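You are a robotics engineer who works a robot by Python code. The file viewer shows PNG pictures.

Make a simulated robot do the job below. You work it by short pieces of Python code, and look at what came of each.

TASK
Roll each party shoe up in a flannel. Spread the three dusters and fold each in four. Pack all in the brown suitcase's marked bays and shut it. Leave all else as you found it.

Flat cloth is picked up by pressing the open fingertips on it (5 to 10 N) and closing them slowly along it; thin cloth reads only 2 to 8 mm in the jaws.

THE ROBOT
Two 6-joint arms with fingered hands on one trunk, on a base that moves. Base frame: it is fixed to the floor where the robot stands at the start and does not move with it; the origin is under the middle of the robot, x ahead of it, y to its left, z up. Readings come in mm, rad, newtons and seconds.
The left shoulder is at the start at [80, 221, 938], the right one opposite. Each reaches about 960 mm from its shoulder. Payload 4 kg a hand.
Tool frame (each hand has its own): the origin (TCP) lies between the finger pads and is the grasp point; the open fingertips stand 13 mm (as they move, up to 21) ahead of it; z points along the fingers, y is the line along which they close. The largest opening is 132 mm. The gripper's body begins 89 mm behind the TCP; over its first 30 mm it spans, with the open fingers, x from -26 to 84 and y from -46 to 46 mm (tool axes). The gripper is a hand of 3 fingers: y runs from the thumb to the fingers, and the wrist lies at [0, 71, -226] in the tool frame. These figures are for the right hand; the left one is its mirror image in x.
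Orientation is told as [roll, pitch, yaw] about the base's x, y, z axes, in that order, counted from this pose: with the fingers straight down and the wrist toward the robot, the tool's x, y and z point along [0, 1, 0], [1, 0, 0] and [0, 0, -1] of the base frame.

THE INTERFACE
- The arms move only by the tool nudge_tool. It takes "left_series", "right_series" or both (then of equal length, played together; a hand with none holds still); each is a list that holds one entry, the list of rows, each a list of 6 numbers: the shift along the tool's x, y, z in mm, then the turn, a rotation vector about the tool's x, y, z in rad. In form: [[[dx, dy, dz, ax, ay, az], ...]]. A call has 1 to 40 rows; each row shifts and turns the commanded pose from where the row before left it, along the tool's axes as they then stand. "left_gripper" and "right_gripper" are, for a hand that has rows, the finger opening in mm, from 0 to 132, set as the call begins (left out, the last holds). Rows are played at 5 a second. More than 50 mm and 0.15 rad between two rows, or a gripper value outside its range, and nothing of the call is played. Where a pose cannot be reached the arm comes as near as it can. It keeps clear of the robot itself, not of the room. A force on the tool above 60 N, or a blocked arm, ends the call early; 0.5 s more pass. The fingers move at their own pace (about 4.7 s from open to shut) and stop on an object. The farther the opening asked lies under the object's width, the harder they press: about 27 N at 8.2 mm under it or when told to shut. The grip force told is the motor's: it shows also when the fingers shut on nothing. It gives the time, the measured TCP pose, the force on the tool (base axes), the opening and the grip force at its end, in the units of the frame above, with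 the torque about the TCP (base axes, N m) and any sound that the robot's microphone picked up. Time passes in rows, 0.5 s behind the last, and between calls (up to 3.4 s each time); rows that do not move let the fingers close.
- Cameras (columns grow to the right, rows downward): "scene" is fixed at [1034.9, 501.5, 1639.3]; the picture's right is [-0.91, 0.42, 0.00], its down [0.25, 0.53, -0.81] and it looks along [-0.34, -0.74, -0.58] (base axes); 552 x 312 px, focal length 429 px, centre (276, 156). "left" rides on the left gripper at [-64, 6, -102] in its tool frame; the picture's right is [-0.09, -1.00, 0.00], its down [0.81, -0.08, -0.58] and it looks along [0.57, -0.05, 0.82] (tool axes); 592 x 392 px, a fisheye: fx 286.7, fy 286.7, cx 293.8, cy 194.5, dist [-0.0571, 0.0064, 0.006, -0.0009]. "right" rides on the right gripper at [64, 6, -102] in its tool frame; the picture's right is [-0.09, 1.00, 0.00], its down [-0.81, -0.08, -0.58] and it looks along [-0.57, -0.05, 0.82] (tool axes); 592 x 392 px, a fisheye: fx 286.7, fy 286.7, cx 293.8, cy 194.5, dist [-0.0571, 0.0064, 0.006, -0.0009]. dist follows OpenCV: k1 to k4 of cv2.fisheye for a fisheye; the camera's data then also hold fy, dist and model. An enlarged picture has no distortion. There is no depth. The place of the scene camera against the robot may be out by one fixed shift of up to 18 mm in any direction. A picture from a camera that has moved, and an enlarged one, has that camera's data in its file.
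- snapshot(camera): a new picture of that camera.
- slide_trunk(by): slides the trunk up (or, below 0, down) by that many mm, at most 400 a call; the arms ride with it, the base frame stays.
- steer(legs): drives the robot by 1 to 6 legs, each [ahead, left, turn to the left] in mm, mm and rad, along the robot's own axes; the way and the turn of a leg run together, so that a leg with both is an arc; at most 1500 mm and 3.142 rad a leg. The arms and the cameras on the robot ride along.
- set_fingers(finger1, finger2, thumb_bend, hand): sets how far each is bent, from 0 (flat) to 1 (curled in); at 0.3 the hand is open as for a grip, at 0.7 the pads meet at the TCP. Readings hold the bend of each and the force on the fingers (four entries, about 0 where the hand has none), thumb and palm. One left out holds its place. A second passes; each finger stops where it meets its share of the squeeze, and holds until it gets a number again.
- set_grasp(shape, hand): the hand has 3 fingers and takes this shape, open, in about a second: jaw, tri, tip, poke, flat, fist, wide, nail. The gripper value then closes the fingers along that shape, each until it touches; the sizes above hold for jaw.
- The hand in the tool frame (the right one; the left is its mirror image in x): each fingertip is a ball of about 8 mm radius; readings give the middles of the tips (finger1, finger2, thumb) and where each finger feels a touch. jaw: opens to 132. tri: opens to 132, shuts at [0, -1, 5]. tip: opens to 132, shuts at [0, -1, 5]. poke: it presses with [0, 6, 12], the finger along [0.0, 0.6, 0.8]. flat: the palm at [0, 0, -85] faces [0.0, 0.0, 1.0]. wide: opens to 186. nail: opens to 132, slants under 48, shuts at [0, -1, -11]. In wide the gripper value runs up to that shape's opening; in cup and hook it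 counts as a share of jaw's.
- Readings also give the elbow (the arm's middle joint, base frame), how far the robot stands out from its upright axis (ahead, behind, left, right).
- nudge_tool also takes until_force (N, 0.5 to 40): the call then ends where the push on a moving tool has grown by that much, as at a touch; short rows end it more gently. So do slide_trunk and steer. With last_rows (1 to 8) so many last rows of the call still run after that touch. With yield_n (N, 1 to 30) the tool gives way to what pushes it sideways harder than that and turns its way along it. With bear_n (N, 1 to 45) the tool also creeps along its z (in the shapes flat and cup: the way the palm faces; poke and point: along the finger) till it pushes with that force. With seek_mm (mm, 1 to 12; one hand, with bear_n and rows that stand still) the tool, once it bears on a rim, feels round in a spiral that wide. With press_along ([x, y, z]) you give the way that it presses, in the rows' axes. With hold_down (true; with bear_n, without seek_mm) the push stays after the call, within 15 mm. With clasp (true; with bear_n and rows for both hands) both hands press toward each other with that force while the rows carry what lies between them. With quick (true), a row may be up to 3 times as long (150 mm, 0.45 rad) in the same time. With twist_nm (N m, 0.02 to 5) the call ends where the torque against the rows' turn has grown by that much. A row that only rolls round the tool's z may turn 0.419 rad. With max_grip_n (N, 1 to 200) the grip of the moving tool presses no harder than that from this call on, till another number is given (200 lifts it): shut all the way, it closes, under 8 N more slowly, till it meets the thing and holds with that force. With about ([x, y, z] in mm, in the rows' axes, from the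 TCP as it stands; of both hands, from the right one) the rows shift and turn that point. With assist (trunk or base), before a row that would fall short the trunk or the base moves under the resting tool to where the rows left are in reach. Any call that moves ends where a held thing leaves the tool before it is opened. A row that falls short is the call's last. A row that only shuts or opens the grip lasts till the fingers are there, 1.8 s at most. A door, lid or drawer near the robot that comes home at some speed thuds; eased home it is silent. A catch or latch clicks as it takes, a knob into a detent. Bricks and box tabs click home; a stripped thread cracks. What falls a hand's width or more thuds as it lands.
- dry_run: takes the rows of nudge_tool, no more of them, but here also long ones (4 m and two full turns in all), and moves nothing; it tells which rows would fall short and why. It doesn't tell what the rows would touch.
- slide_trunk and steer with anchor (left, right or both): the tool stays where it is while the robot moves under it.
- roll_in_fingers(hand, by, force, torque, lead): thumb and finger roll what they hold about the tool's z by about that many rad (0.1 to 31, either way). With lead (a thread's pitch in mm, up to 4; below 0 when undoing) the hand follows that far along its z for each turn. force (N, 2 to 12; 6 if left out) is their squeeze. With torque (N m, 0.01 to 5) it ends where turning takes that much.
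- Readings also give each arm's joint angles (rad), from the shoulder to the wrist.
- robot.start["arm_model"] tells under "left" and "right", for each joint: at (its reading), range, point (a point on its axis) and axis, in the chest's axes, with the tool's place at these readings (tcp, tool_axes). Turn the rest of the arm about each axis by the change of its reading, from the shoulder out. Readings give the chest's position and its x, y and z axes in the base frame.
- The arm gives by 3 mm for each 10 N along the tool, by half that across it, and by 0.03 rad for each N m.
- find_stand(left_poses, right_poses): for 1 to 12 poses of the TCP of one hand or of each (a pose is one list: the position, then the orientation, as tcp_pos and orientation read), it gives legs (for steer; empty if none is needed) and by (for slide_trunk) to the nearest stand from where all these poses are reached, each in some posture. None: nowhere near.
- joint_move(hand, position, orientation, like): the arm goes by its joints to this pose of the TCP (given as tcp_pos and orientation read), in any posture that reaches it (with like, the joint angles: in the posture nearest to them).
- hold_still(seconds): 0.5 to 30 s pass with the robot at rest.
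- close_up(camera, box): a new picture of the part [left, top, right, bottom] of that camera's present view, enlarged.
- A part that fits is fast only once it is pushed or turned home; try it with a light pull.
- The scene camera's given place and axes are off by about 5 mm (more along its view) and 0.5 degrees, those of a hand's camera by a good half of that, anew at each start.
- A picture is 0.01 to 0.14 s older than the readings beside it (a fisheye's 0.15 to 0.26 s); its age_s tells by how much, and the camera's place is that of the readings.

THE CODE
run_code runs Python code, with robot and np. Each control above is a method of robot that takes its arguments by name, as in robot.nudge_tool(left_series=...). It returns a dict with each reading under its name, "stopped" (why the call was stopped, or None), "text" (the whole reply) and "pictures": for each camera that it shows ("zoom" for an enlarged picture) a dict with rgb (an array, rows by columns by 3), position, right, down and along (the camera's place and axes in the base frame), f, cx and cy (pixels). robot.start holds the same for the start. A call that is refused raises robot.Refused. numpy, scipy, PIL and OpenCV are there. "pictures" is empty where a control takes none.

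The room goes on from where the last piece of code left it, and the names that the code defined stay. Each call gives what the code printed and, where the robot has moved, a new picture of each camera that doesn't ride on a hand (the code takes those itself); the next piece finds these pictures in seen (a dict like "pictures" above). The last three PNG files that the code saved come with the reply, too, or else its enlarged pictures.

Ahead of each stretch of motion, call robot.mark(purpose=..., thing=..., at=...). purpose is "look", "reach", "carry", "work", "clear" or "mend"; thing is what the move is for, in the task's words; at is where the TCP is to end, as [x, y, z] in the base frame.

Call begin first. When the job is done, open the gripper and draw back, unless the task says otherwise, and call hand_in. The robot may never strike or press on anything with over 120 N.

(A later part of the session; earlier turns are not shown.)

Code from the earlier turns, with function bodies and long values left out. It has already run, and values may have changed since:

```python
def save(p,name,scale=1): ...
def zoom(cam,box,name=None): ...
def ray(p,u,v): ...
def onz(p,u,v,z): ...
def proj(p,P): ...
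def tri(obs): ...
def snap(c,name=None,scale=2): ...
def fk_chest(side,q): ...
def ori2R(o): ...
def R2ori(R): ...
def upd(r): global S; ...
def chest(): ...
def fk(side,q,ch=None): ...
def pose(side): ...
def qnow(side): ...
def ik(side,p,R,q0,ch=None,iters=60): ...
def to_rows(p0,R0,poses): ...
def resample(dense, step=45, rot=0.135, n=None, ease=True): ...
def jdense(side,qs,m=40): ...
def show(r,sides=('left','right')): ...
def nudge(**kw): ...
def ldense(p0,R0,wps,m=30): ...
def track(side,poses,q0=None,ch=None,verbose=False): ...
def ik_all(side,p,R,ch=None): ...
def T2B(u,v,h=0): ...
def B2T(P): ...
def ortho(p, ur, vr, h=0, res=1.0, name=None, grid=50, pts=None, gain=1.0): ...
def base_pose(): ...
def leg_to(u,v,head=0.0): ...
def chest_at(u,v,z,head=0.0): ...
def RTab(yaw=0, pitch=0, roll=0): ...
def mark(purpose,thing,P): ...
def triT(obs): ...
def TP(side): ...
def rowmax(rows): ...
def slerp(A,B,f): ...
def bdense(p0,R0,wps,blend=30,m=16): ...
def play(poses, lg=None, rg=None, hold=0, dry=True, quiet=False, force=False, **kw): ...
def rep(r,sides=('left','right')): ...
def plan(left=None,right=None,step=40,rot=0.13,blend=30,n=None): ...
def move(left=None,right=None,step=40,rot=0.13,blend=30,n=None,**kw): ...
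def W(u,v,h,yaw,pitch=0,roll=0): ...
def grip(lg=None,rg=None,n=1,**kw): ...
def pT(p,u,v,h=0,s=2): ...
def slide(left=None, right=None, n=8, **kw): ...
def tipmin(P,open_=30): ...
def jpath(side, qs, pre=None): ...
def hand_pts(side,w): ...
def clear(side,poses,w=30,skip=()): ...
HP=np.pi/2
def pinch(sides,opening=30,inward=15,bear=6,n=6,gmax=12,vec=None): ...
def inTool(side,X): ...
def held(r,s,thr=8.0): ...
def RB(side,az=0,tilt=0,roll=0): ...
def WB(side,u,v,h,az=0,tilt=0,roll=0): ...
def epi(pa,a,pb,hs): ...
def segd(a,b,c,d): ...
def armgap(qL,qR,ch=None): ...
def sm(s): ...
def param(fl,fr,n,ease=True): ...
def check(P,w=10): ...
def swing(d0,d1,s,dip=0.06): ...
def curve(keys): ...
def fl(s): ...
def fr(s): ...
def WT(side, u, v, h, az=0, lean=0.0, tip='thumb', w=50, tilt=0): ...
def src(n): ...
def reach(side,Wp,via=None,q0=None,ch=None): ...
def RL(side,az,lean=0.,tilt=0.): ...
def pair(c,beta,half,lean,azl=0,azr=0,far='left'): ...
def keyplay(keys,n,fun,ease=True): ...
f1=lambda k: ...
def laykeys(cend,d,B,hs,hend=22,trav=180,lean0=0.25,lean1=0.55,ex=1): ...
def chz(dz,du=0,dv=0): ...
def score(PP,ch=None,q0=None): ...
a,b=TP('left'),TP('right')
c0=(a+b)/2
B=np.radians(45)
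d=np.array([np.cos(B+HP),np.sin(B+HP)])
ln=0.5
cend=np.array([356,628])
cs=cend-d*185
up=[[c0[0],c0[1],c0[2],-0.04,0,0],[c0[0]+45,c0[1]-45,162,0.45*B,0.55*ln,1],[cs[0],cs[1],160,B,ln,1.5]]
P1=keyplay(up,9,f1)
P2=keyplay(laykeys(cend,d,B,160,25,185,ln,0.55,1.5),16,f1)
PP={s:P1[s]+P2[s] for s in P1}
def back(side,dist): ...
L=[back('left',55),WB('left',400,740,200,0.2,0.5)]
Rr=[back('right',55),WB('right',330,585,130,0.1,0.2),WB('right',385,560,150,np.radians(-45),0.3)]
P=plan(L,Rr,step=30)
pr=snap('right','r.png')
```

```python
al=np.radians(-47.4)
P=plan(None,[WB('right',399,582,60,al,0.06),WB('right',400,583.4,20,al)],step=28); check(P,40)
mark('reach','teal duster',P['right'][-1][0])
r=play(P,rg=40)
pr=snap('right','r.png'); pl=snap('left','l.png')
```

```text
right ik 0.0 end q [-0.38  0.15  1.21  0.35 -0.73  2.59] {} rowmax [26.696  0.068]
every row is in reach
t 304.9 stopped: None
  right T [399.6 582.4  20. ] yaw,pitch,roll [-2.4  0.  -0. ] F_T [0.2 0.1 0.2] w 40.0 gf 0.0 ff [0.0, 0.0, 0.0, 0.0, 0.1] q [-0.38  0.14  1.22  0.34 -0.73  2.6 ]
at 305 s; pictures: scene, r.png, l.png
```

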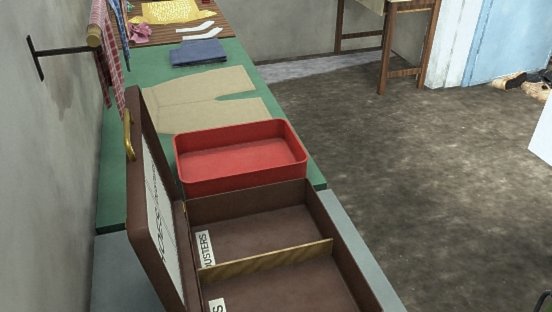

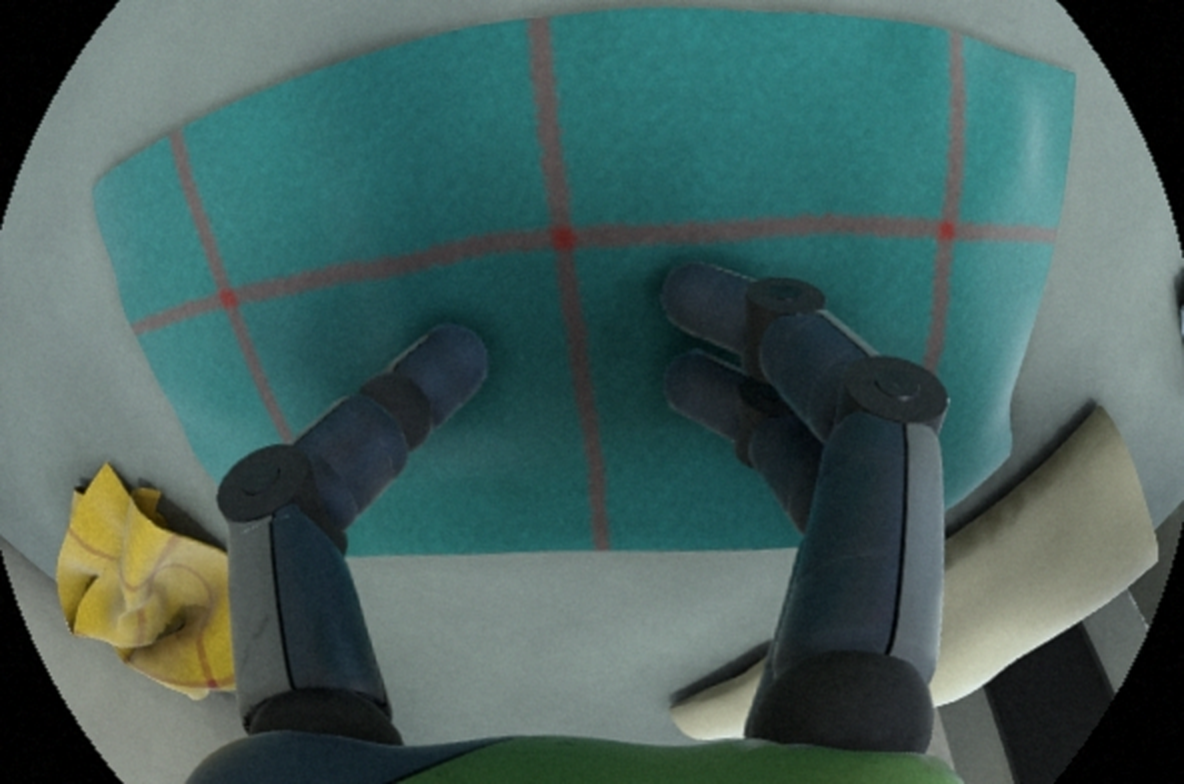

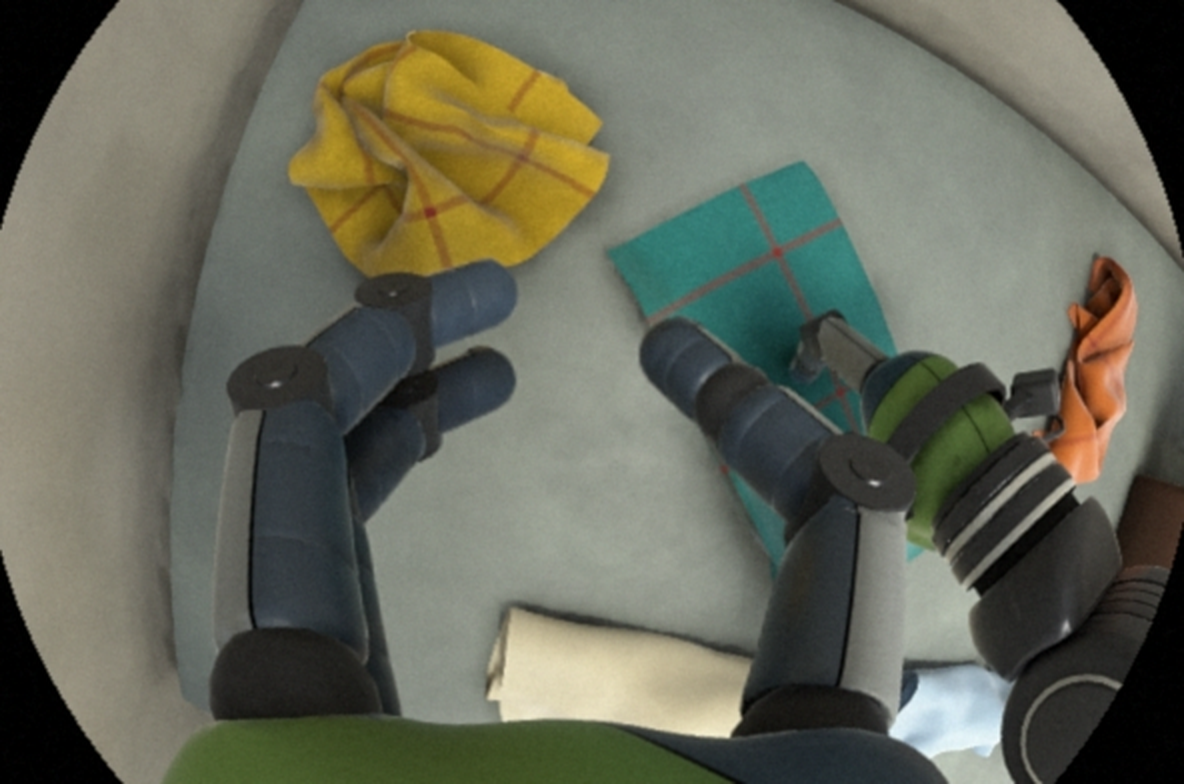

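```python
ortho(pr,(200,620),(380,800),res=0.6,name='o1.png')
mark('work','teal duster',T2B(400,583,16))
r=pinch(['right'],opening=40,inward=0,bear=7,gmax=12); print(held(r,'right'))
pr=snap('right','r.png')
```

```text
t 310.8 stopped: None
  right T [401.1 583.4  15.6] yaw,pitch,roll [-2.4 -0.  -0. ] F_T [ 0.3 -0.5  5.7] w 0.0 gf 12.0 ff [0.0, 0.0, 0.0, 0.1, 0.1] q [-0.38  0.15  1.2   0.35 -0.71  2.58]
  > left_mean force: [0.53, -1.04, -1.93]
  > right_mean force: [0.14, -0.15, 6.7]
  right [[11.8, 3.4, 4.5], [-12.0, 3.9, 6.0], [-0.2, -14.0, 4.0]]
True
at 311 s; pictures: scene, o1.png, r.png
```

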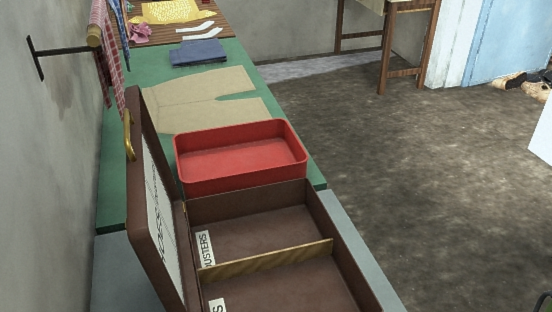

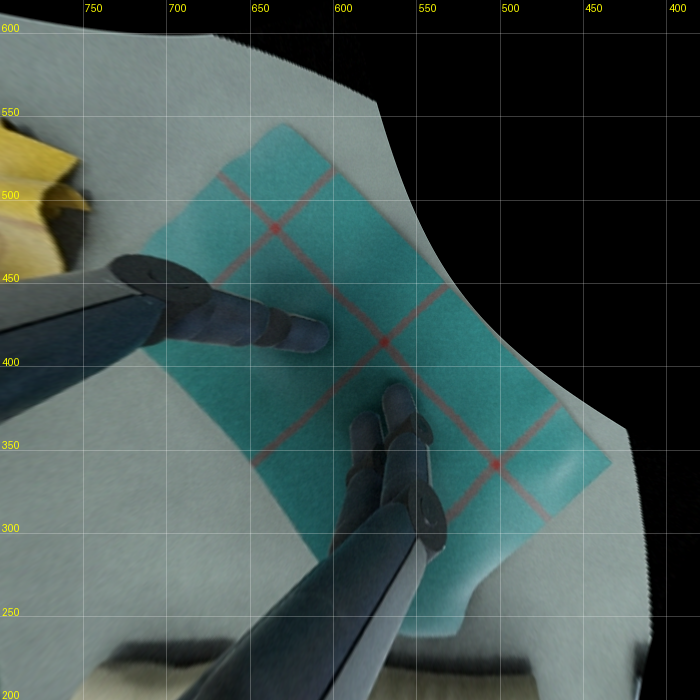

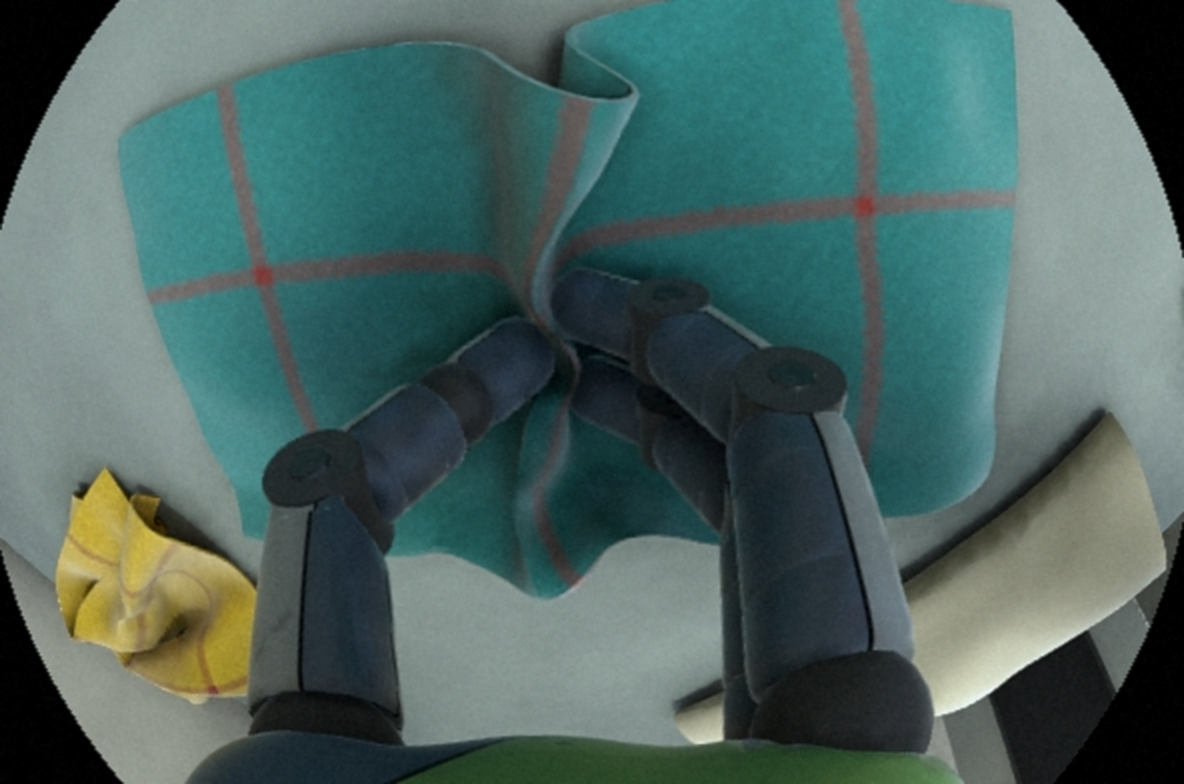

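```python
P=plan(None,[WB('right',400,583,90,al),WB('right',385,580,168,np.radians(-38))],step=16); check(P,2)
mark('work','teal duster',P['right'][-1][0])
r=play(P); print(held(r,'right'))
pr=snap('right','r.png'); pl=snap('left','l.png')
```

```text
right ik 0.1 end q [-0.36  0.09  1.72  0.37 -1.21  2.57] {} rowmax [15.374  0.032]
every row is in reach
t 313.4 stopped: None
  right T [383.6 580.  165. ] yaw,pitch,roll [-2.24  0.   -0.  ] F_T [ 0.1 -0.2 -0.3] w 0.0 gf 12.2 ff [0.0, 0.1, 0.1, 0.0, 0.0] q [-0.36  0.08  1.73  0.36 -1.21  2.58]
True
at 314 s; pictures: scene, r.png, l.png
```

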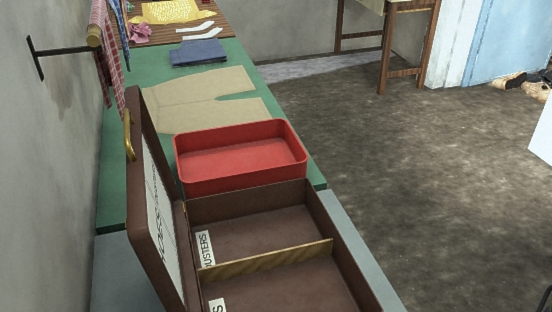

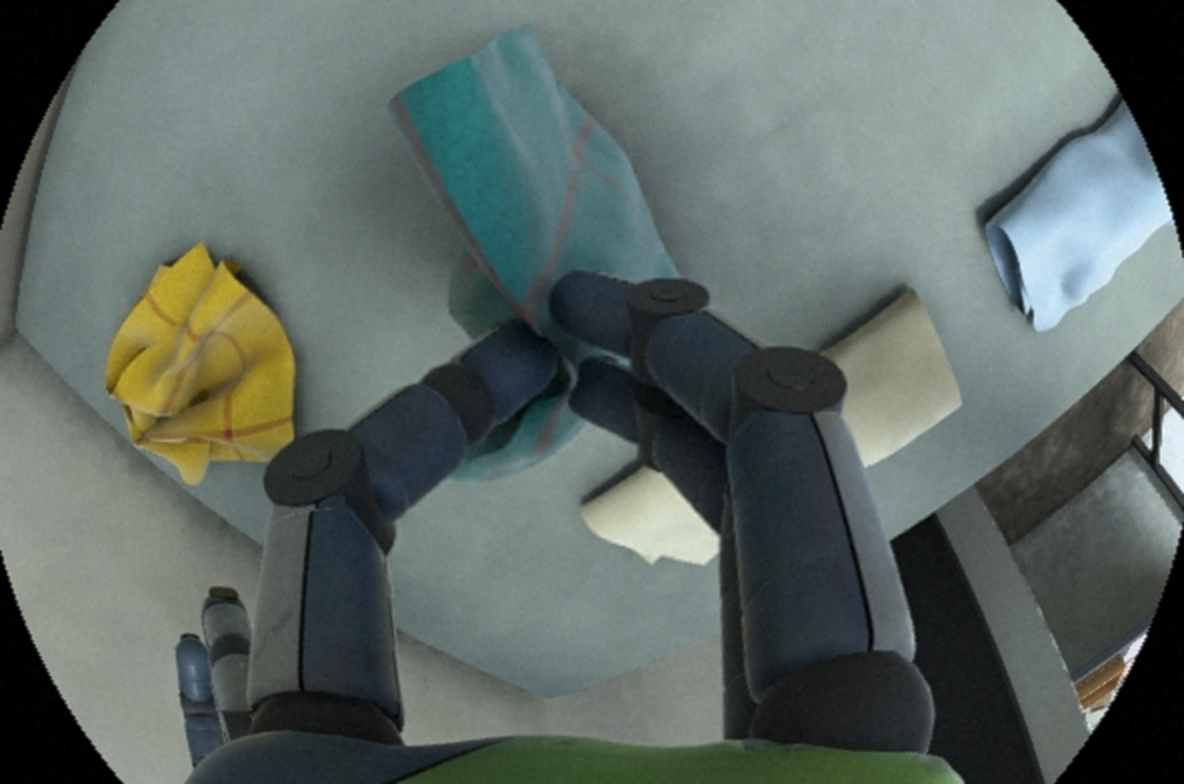

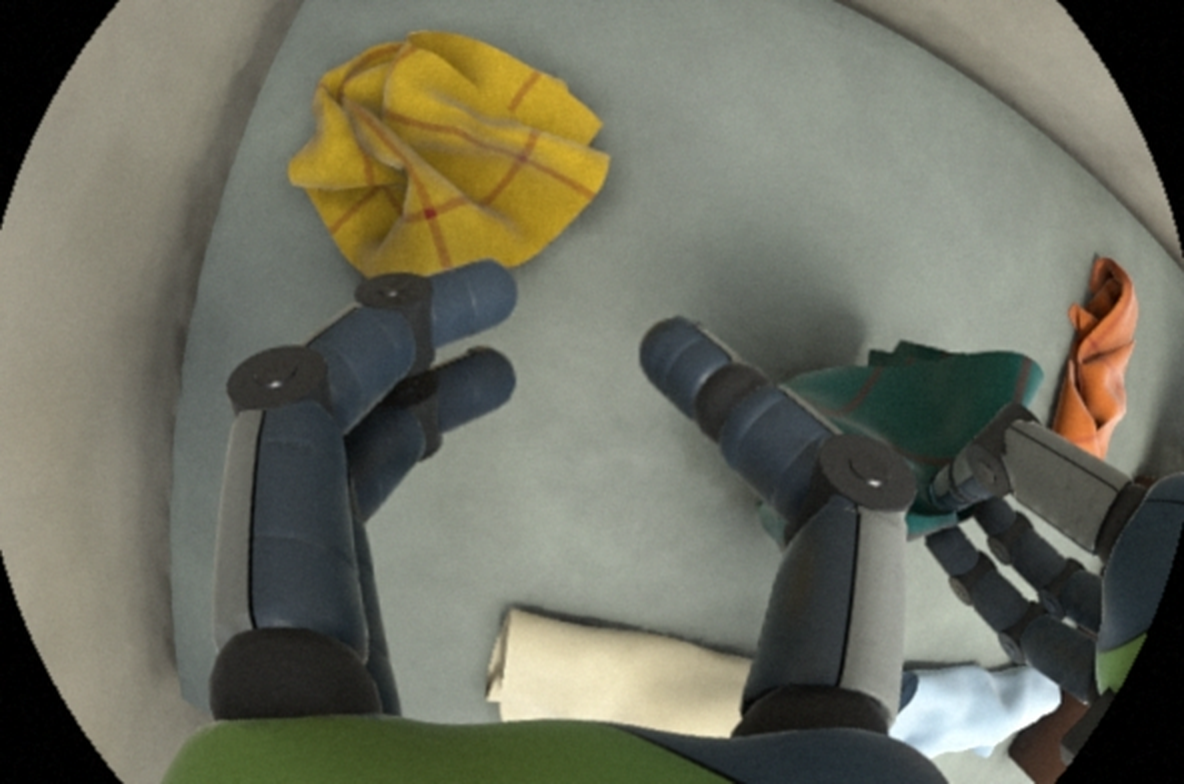

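```python
def one(side):
    return lambda k: {side:(T2B(*k[:3]),RL(side,k[3],k[4]))}
a=TP('right')
keys=[[a[0],a[1],a[2],np.radians(-38),0],[345,572,163,np.radians(-15),-0.15],[327,540,150,-0.03,-0.3],[325,495,115,0,-0.4],[325,435,65,0,-0.5],[325,392,34,0,-0.5],[325,368,26,0,-0.5]]
P=keyplay(keys,22,one('right')); check(P,2)
H=hand_pts('right',30); p,R=P['right'][-1]; X=B2T(p+H[:,:3]@R.T); print(np.c_[X,X[:,2]-H[:,3]].round()[:12])
```

```text
right ik 0.0 end q [ 0.46  0.2   0.97  1.03 -1.81  1.01] {} rowmax [16.895  0.115]
every row is in reach
[[313. 350.  11.   3.]
 [313. 323.  21.  12.]
 [313. 301.  35.  23.]
 [313. 296.  61.  50.]
 [337. 350.  11.   3.]
 [337. 323.  21.  12.]
 [337. 301.  35.  23.]
 [337. 296.  61.  50.]
 [325. 390.  34.  26.]
 [325. 396.  61.  52.]
 [325. 397.  87.  75.]
 [325. 377. 105.  94.]]
at 316 s; pictures: scene
```

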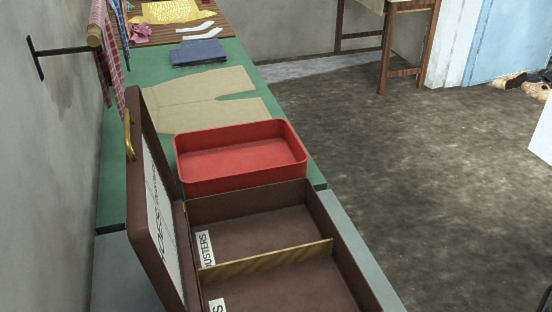

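```python
keys=[[a[0],a[1],a[2],np.radians(-38),0],[343,580,163,np.radians(-15),-0.15],[324,552,150,-0.03,-0.3],[321,507,115,0,-0.4],[321,447,65,0,-0.5],[321,404,34,0,-0.5],[321,380,27,0,-0.5]]
P=keyplay(keys,22,one('right'))
mark('work','teal duster',P['right'][-1][0])
r=play(P); print(held(r,'right'))
pr=snap('right','r.png'); pl=snap('left','l.png')
```

```text
t 321.1 stopped: None
  right T [322.6 379.4  27.8] yaw,pitch,roll [-1.57  0.    0.5 ] F_T [0.8 1.2 0. ] w 0.0 gf 12.0 ff [0.1, 0.1, 0.0, 0.1, 0.0] q [ 0.44  0.16  1.03  1.05 -1.8   1.04]
True
at 321 s; pictures: scene, r.png, l.png
```

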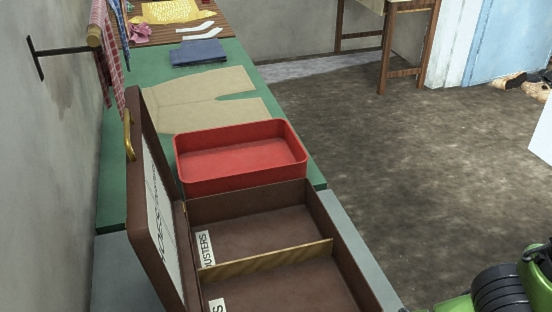

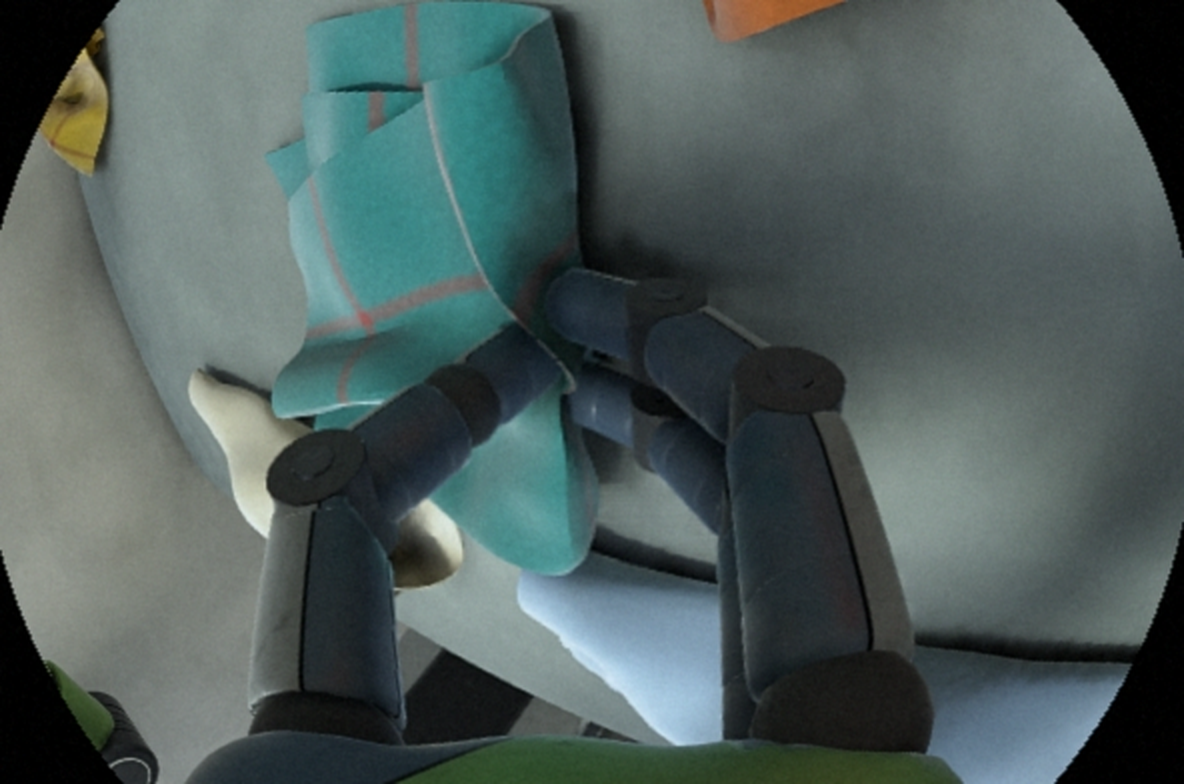

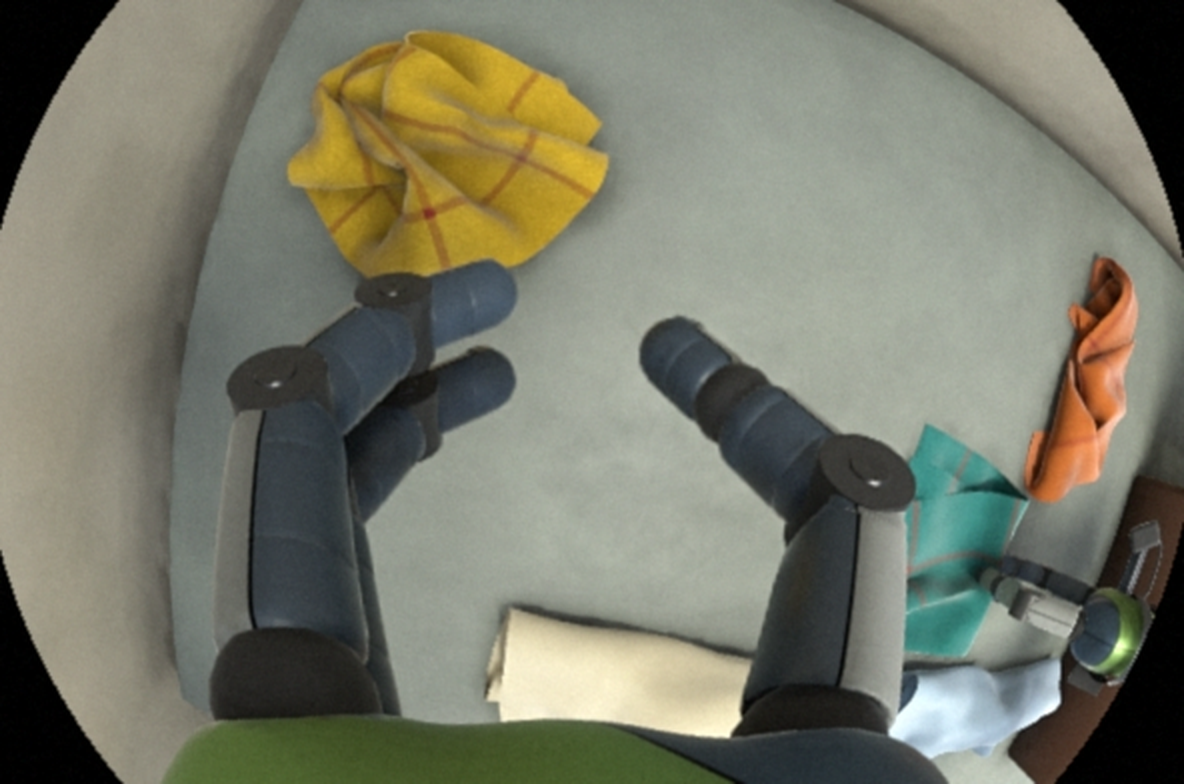

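```python
z1=zoom('left',[420,190,560,340],'z1.png')
ortho(pr,(200,460),(320,580),res=0.35,h=4,name='o1.png')
ortho(pl,(200,460),(320,580),res=0.35,h=4,name='o2.png')
```

```text
at 321 s; pictures: z1.png, o1.png, o2.png
```

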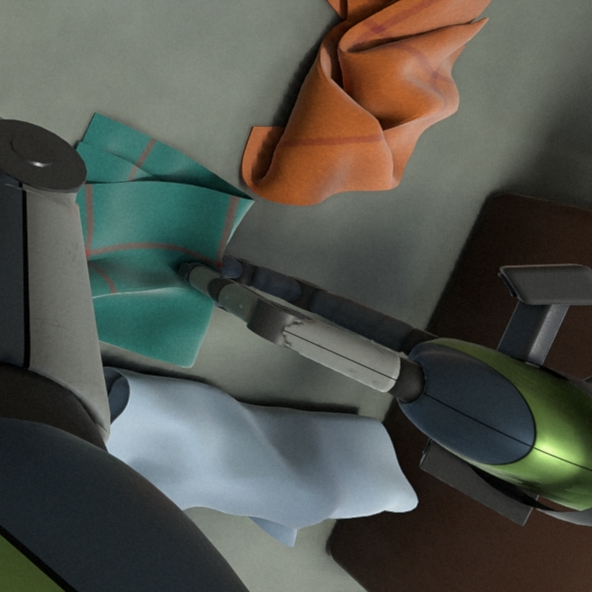

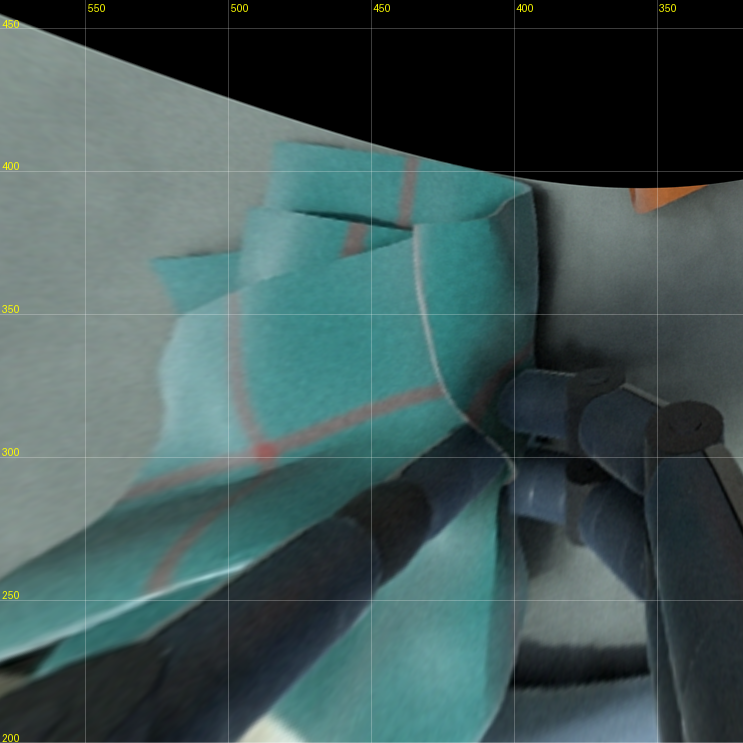

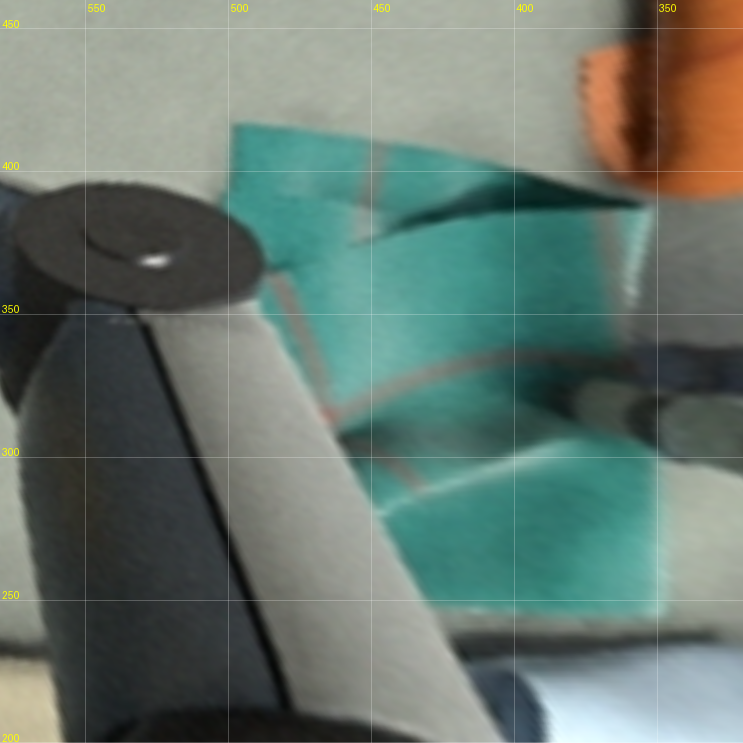

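```python
Rr=[back('right',50),WB('right',325,425,135,np.radians(-25),0.35)]
P=plan(None,Rr,step=25); P['right']=[pose('right')]*3+P['right']; check(P,30)
mark('clear','teal duster',P['right'][-1][0])
r=play(P,rg=30)
pr=snap('right','r.png'); pl=snap('left')
ortho(pr,(200,460),(320,580),res=0.35,h=4,name='o1.png')
z1=zoom('left',[420,190,560,340],'z1.png')
```

```text
right ik 0.1 end q [-0.05 -0.3   1.98  0.52 -1.1   1.83] {} rowmax [23.366  0.122]
every row is in reach
t 324.9 stopped: None
  right T [325.3 425.  135.3] yaw,pitch,roll [-2.03 -0.32 -0.15] F_T [-0.9 -0.2 -0.5] w 29.4 gf 0.0 ff [0.0, 0.0, 0.1, 0.1, 0.0] q [-0.05 -0.31  1.98  0.53 -1.09  1.82]
at 325 s; pictures: scene, r.png, o1.png, z1.png
```

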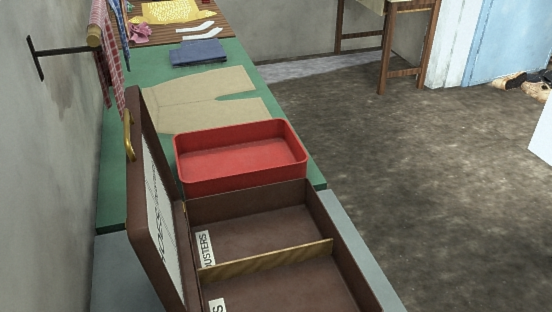

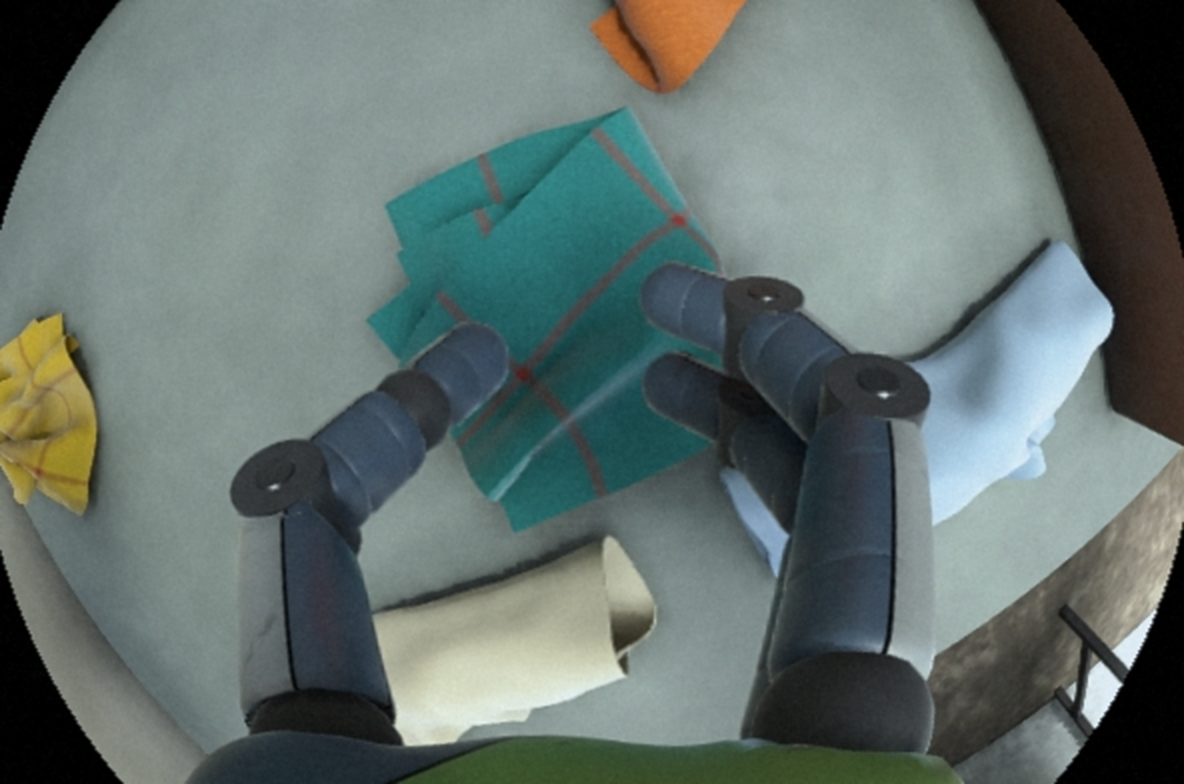

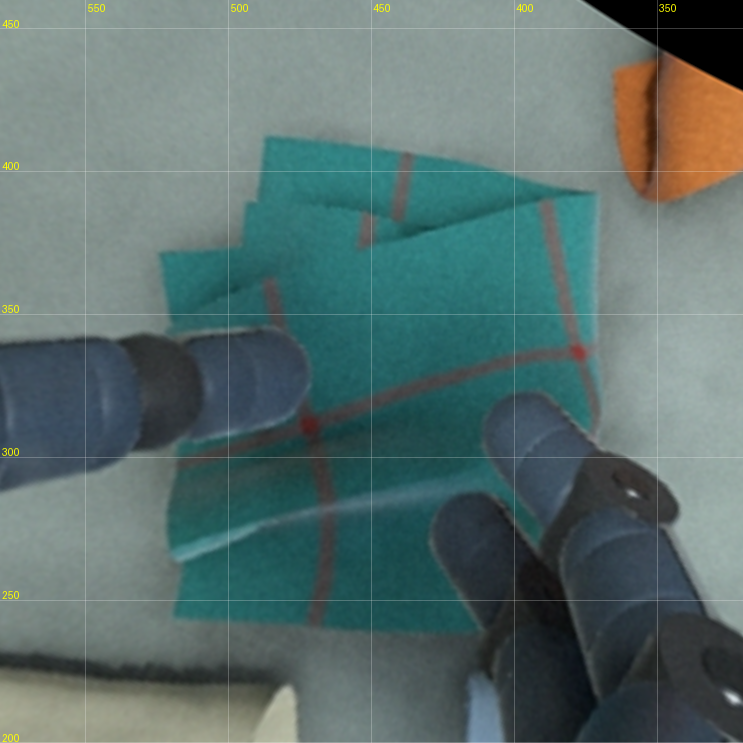

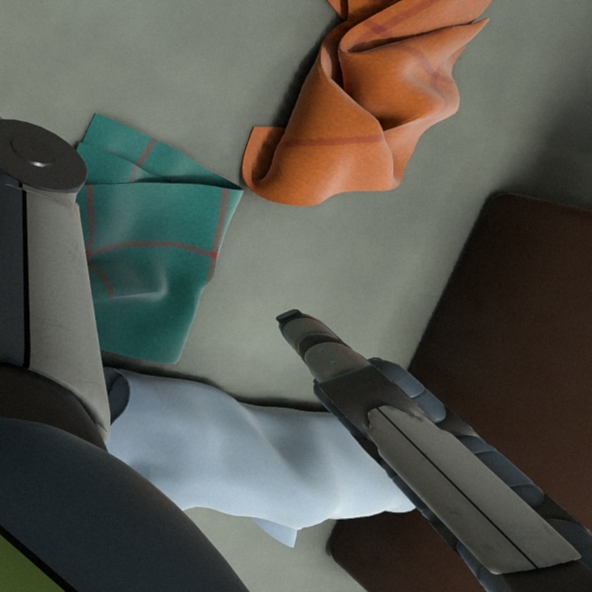

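```python
for dz in (0,-50,-100,-140):
  for azd in (-80,-90,-100):
    PP={'left':resample(bdense(*pose('left'),[WB('left',330,560,120,np.radians(-50),0.1),WB('left',285,480,60,np.radians(azd)),WB('left',285,480,20,np.radians(azd)),WB('left',305,478,20,np.radians(azd))],30),40,0.13)}
    print(dz,azd,score(PP,chz(dz)))
for azd in (-70,-75,-80,-90):
    PP={'right':resample(bdense(*pose('right'),[WB('right',285,470,20,np.radians(azd))],30),40,0.13)}
    print('R',azd,score(PP))
```

```text
0 -80 {'left': (0.1, 'q5', 1.84, 'q6', 1.64, 'elb', 0.5)}
0 -90 {'left': (0.1, 'q5', 1.89, 'q6', 1.64, 'elb', 0.34)}
0 -100 {'left': (3.3, 'q5', 1.94, 'q6', 1.64, 'elb', 0.21)}
-50 -80 {'left': (0.1, 'q5', 1.97, 'q6', 1.72, 'elb', 0.88)}
-50 -90 {'left': (8.4, 'q5', 2.01, 'q6', 1.72, 'elb', 0.82)}
-50 -100 {'left': (29.2, 'q5', 2.01, 'q6', 1.72, 'elb', 0.77)}
-100 -80 {'left': (30.6, 'q5', 2.01, 'q6', 1.8, 'elb', 1.1)}
-100 -90 {'left': (57.5, 'q5', 2.01, 'q6', 1.8, 'elb', 1.05)}
-100 -100 {'left': (83.2, 'q5', 2.01, 'q6', 1.8, 'elb', 1.01)}
-140 -80 {'left': (66.4, 'q5', 2.01, 'q6', 1.87, 'elb', 1.23)}
-140 -90 {'left': (97.1, 'q5', 2.01, 'q6', 1.87, 'elb', 1.2)}
-140 -100 {'left': (127.3, 'q5', 2.01, 'q6', 1.87, 'elb', 1.17)}
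R -70 {'right': (0.0, 'q5', 1.05, 'q6', 2.99, 'elb', 1.64)}
R -75 {'right': (47.7, 'q5', 1.05, 'q6', 3.0, 'elb', 1.64)}
R -80 {'right': (100.4, 'q5', 1.05, 'q6', 3.0, 'elb', 1.64)}
R -90 {'right': (198.5, 'q5', 1.05, 'q6', 3.0, 'elb', 1.64)}
at 325 s; pictures: none, as the robot has not moved
```

```python
aL=np.radians(-90)
L=[WB('left',330,570,140,np.radians(-50),0.15),WB('left',288,467,70,aL),WB('left',287,465,24,aL)]
Rr=[WB('right',335,290,150,np.radians(-15),0.45)]
P=plan(L,Rr,step=35)
# let the right hand be out of the way early
n=len(P['left']); Pr=plan(None,Rr,n=8)['right']; P['right']=Pr+[Pr[-1]]*(n-len(Pr))
check(P,48)
mark('mend','teal duster',P['left'][-1][0])
r=play(P,lg=48)
pl=snap('left','l.png'); pr=snap('right','r.png')
```

```text
left ik 0.1 end q [-0.73  0.61  0.51  0.44 -1.67  0.64] {} rowmax [32.29   0.123]
right ik 0.0 end q [ 0.46 -0.23  1.93  0.77 -1.47  1.22] {} rowmax [19.445  0.029]
armgap 175.0
every row is in reach
t 329.1 stopped: None
  left T [286.7 463.9  23.9] yaw,pitch,roll [ 0.  0. -0.] F_T [1.  0.9 0.3] w 47.8 gf 0.1 ff [0.0, 0.0, 0.0, 0.0, 0.0] q [-0.73  0.59  0.55  0.45 -1.68  0.65]
  right T [334.6 289.6 150.2] yaw,pitch,roll [-1.86 -0.43 -0.13] F_T [-0.7  0.2 -0.2] w 29.4 gf 0.1 ff [0.0, 0.0, 0.0, 0.1, 0.1] q [ 0.46 -0.24  1.94  0.77 -1.47  1.22]
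at 329 s; pictures: scene, l.png, r.png
```

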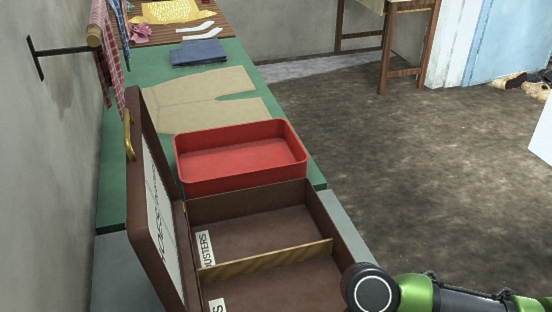

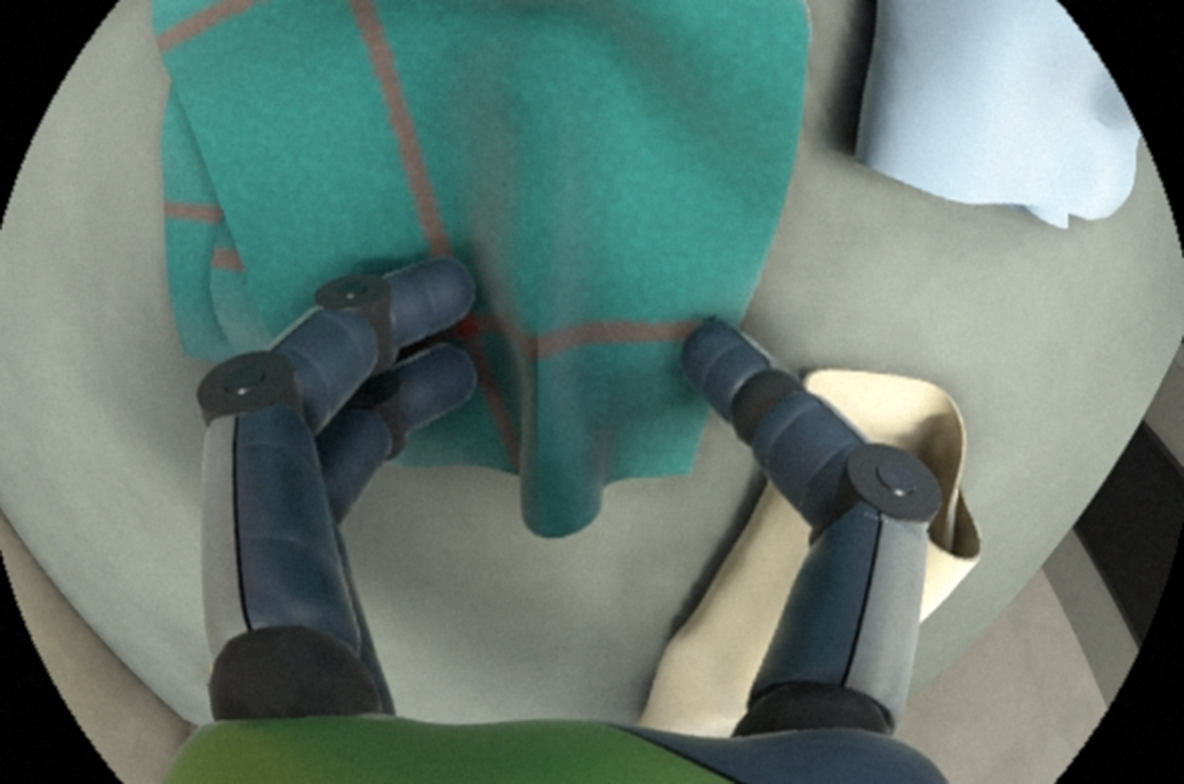

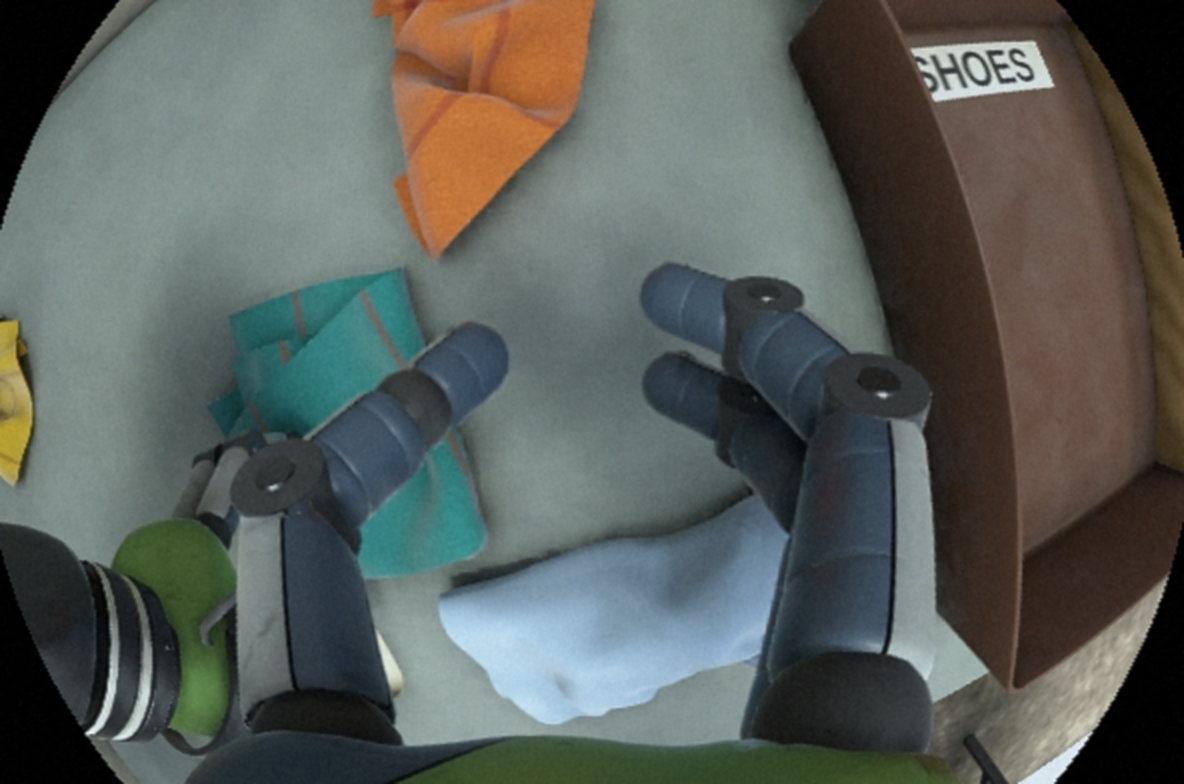

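```python
mark('mend','teal duster',T2B(312,464,18))
r=move([WB('left',294,464,20,aL)],None,n=1,quiet=True)
r=nudge(left_series=[[[0.]*6]*4],bear_n=4); rep(r,['left'])
r=slide((17,-1,0),None,n=7,bear_n=4,left_gripper=82)
pl=snap('left','l.png'); pr=snap('right','r.png')
```

```text
t 330.9 stopped: None
  left T [294.6 464.5  17.5] yaw,pitch,roll [ 0.  0. -0.] F_T [0.9 0.7 3.9] w 47.8 gf 0.0 ff [0.0, 0.0, 0.1, 0.1, 0.0] q [-0.72  0.68  0.36  0.44 -1.59  0.6 ]
  > left_mean force: [1.12, 0.41, 1.44]
  > right_mean force: [-0.48, -0.25, -0.41]
t 332.2 stopped: None
  left T [299.2 465.3  17.8] yaw,pitch,roll [-0.01 -0.    0.  ] F_T [1.  0.5 0.5] w 84.2 gf 0.0 ff [0.0, 0.1, 0.1, 0.0, 0.0] q [-0.71  0.74  0.25  0.43 -1.55  0.57]
  > left hand out of reach, approached as far as the arm can: row 3 (row 3: the arm is stretched; short by 2.0 mm and 0.0 rad)
at 333 s; pictures: scene, l.png, r.png
```

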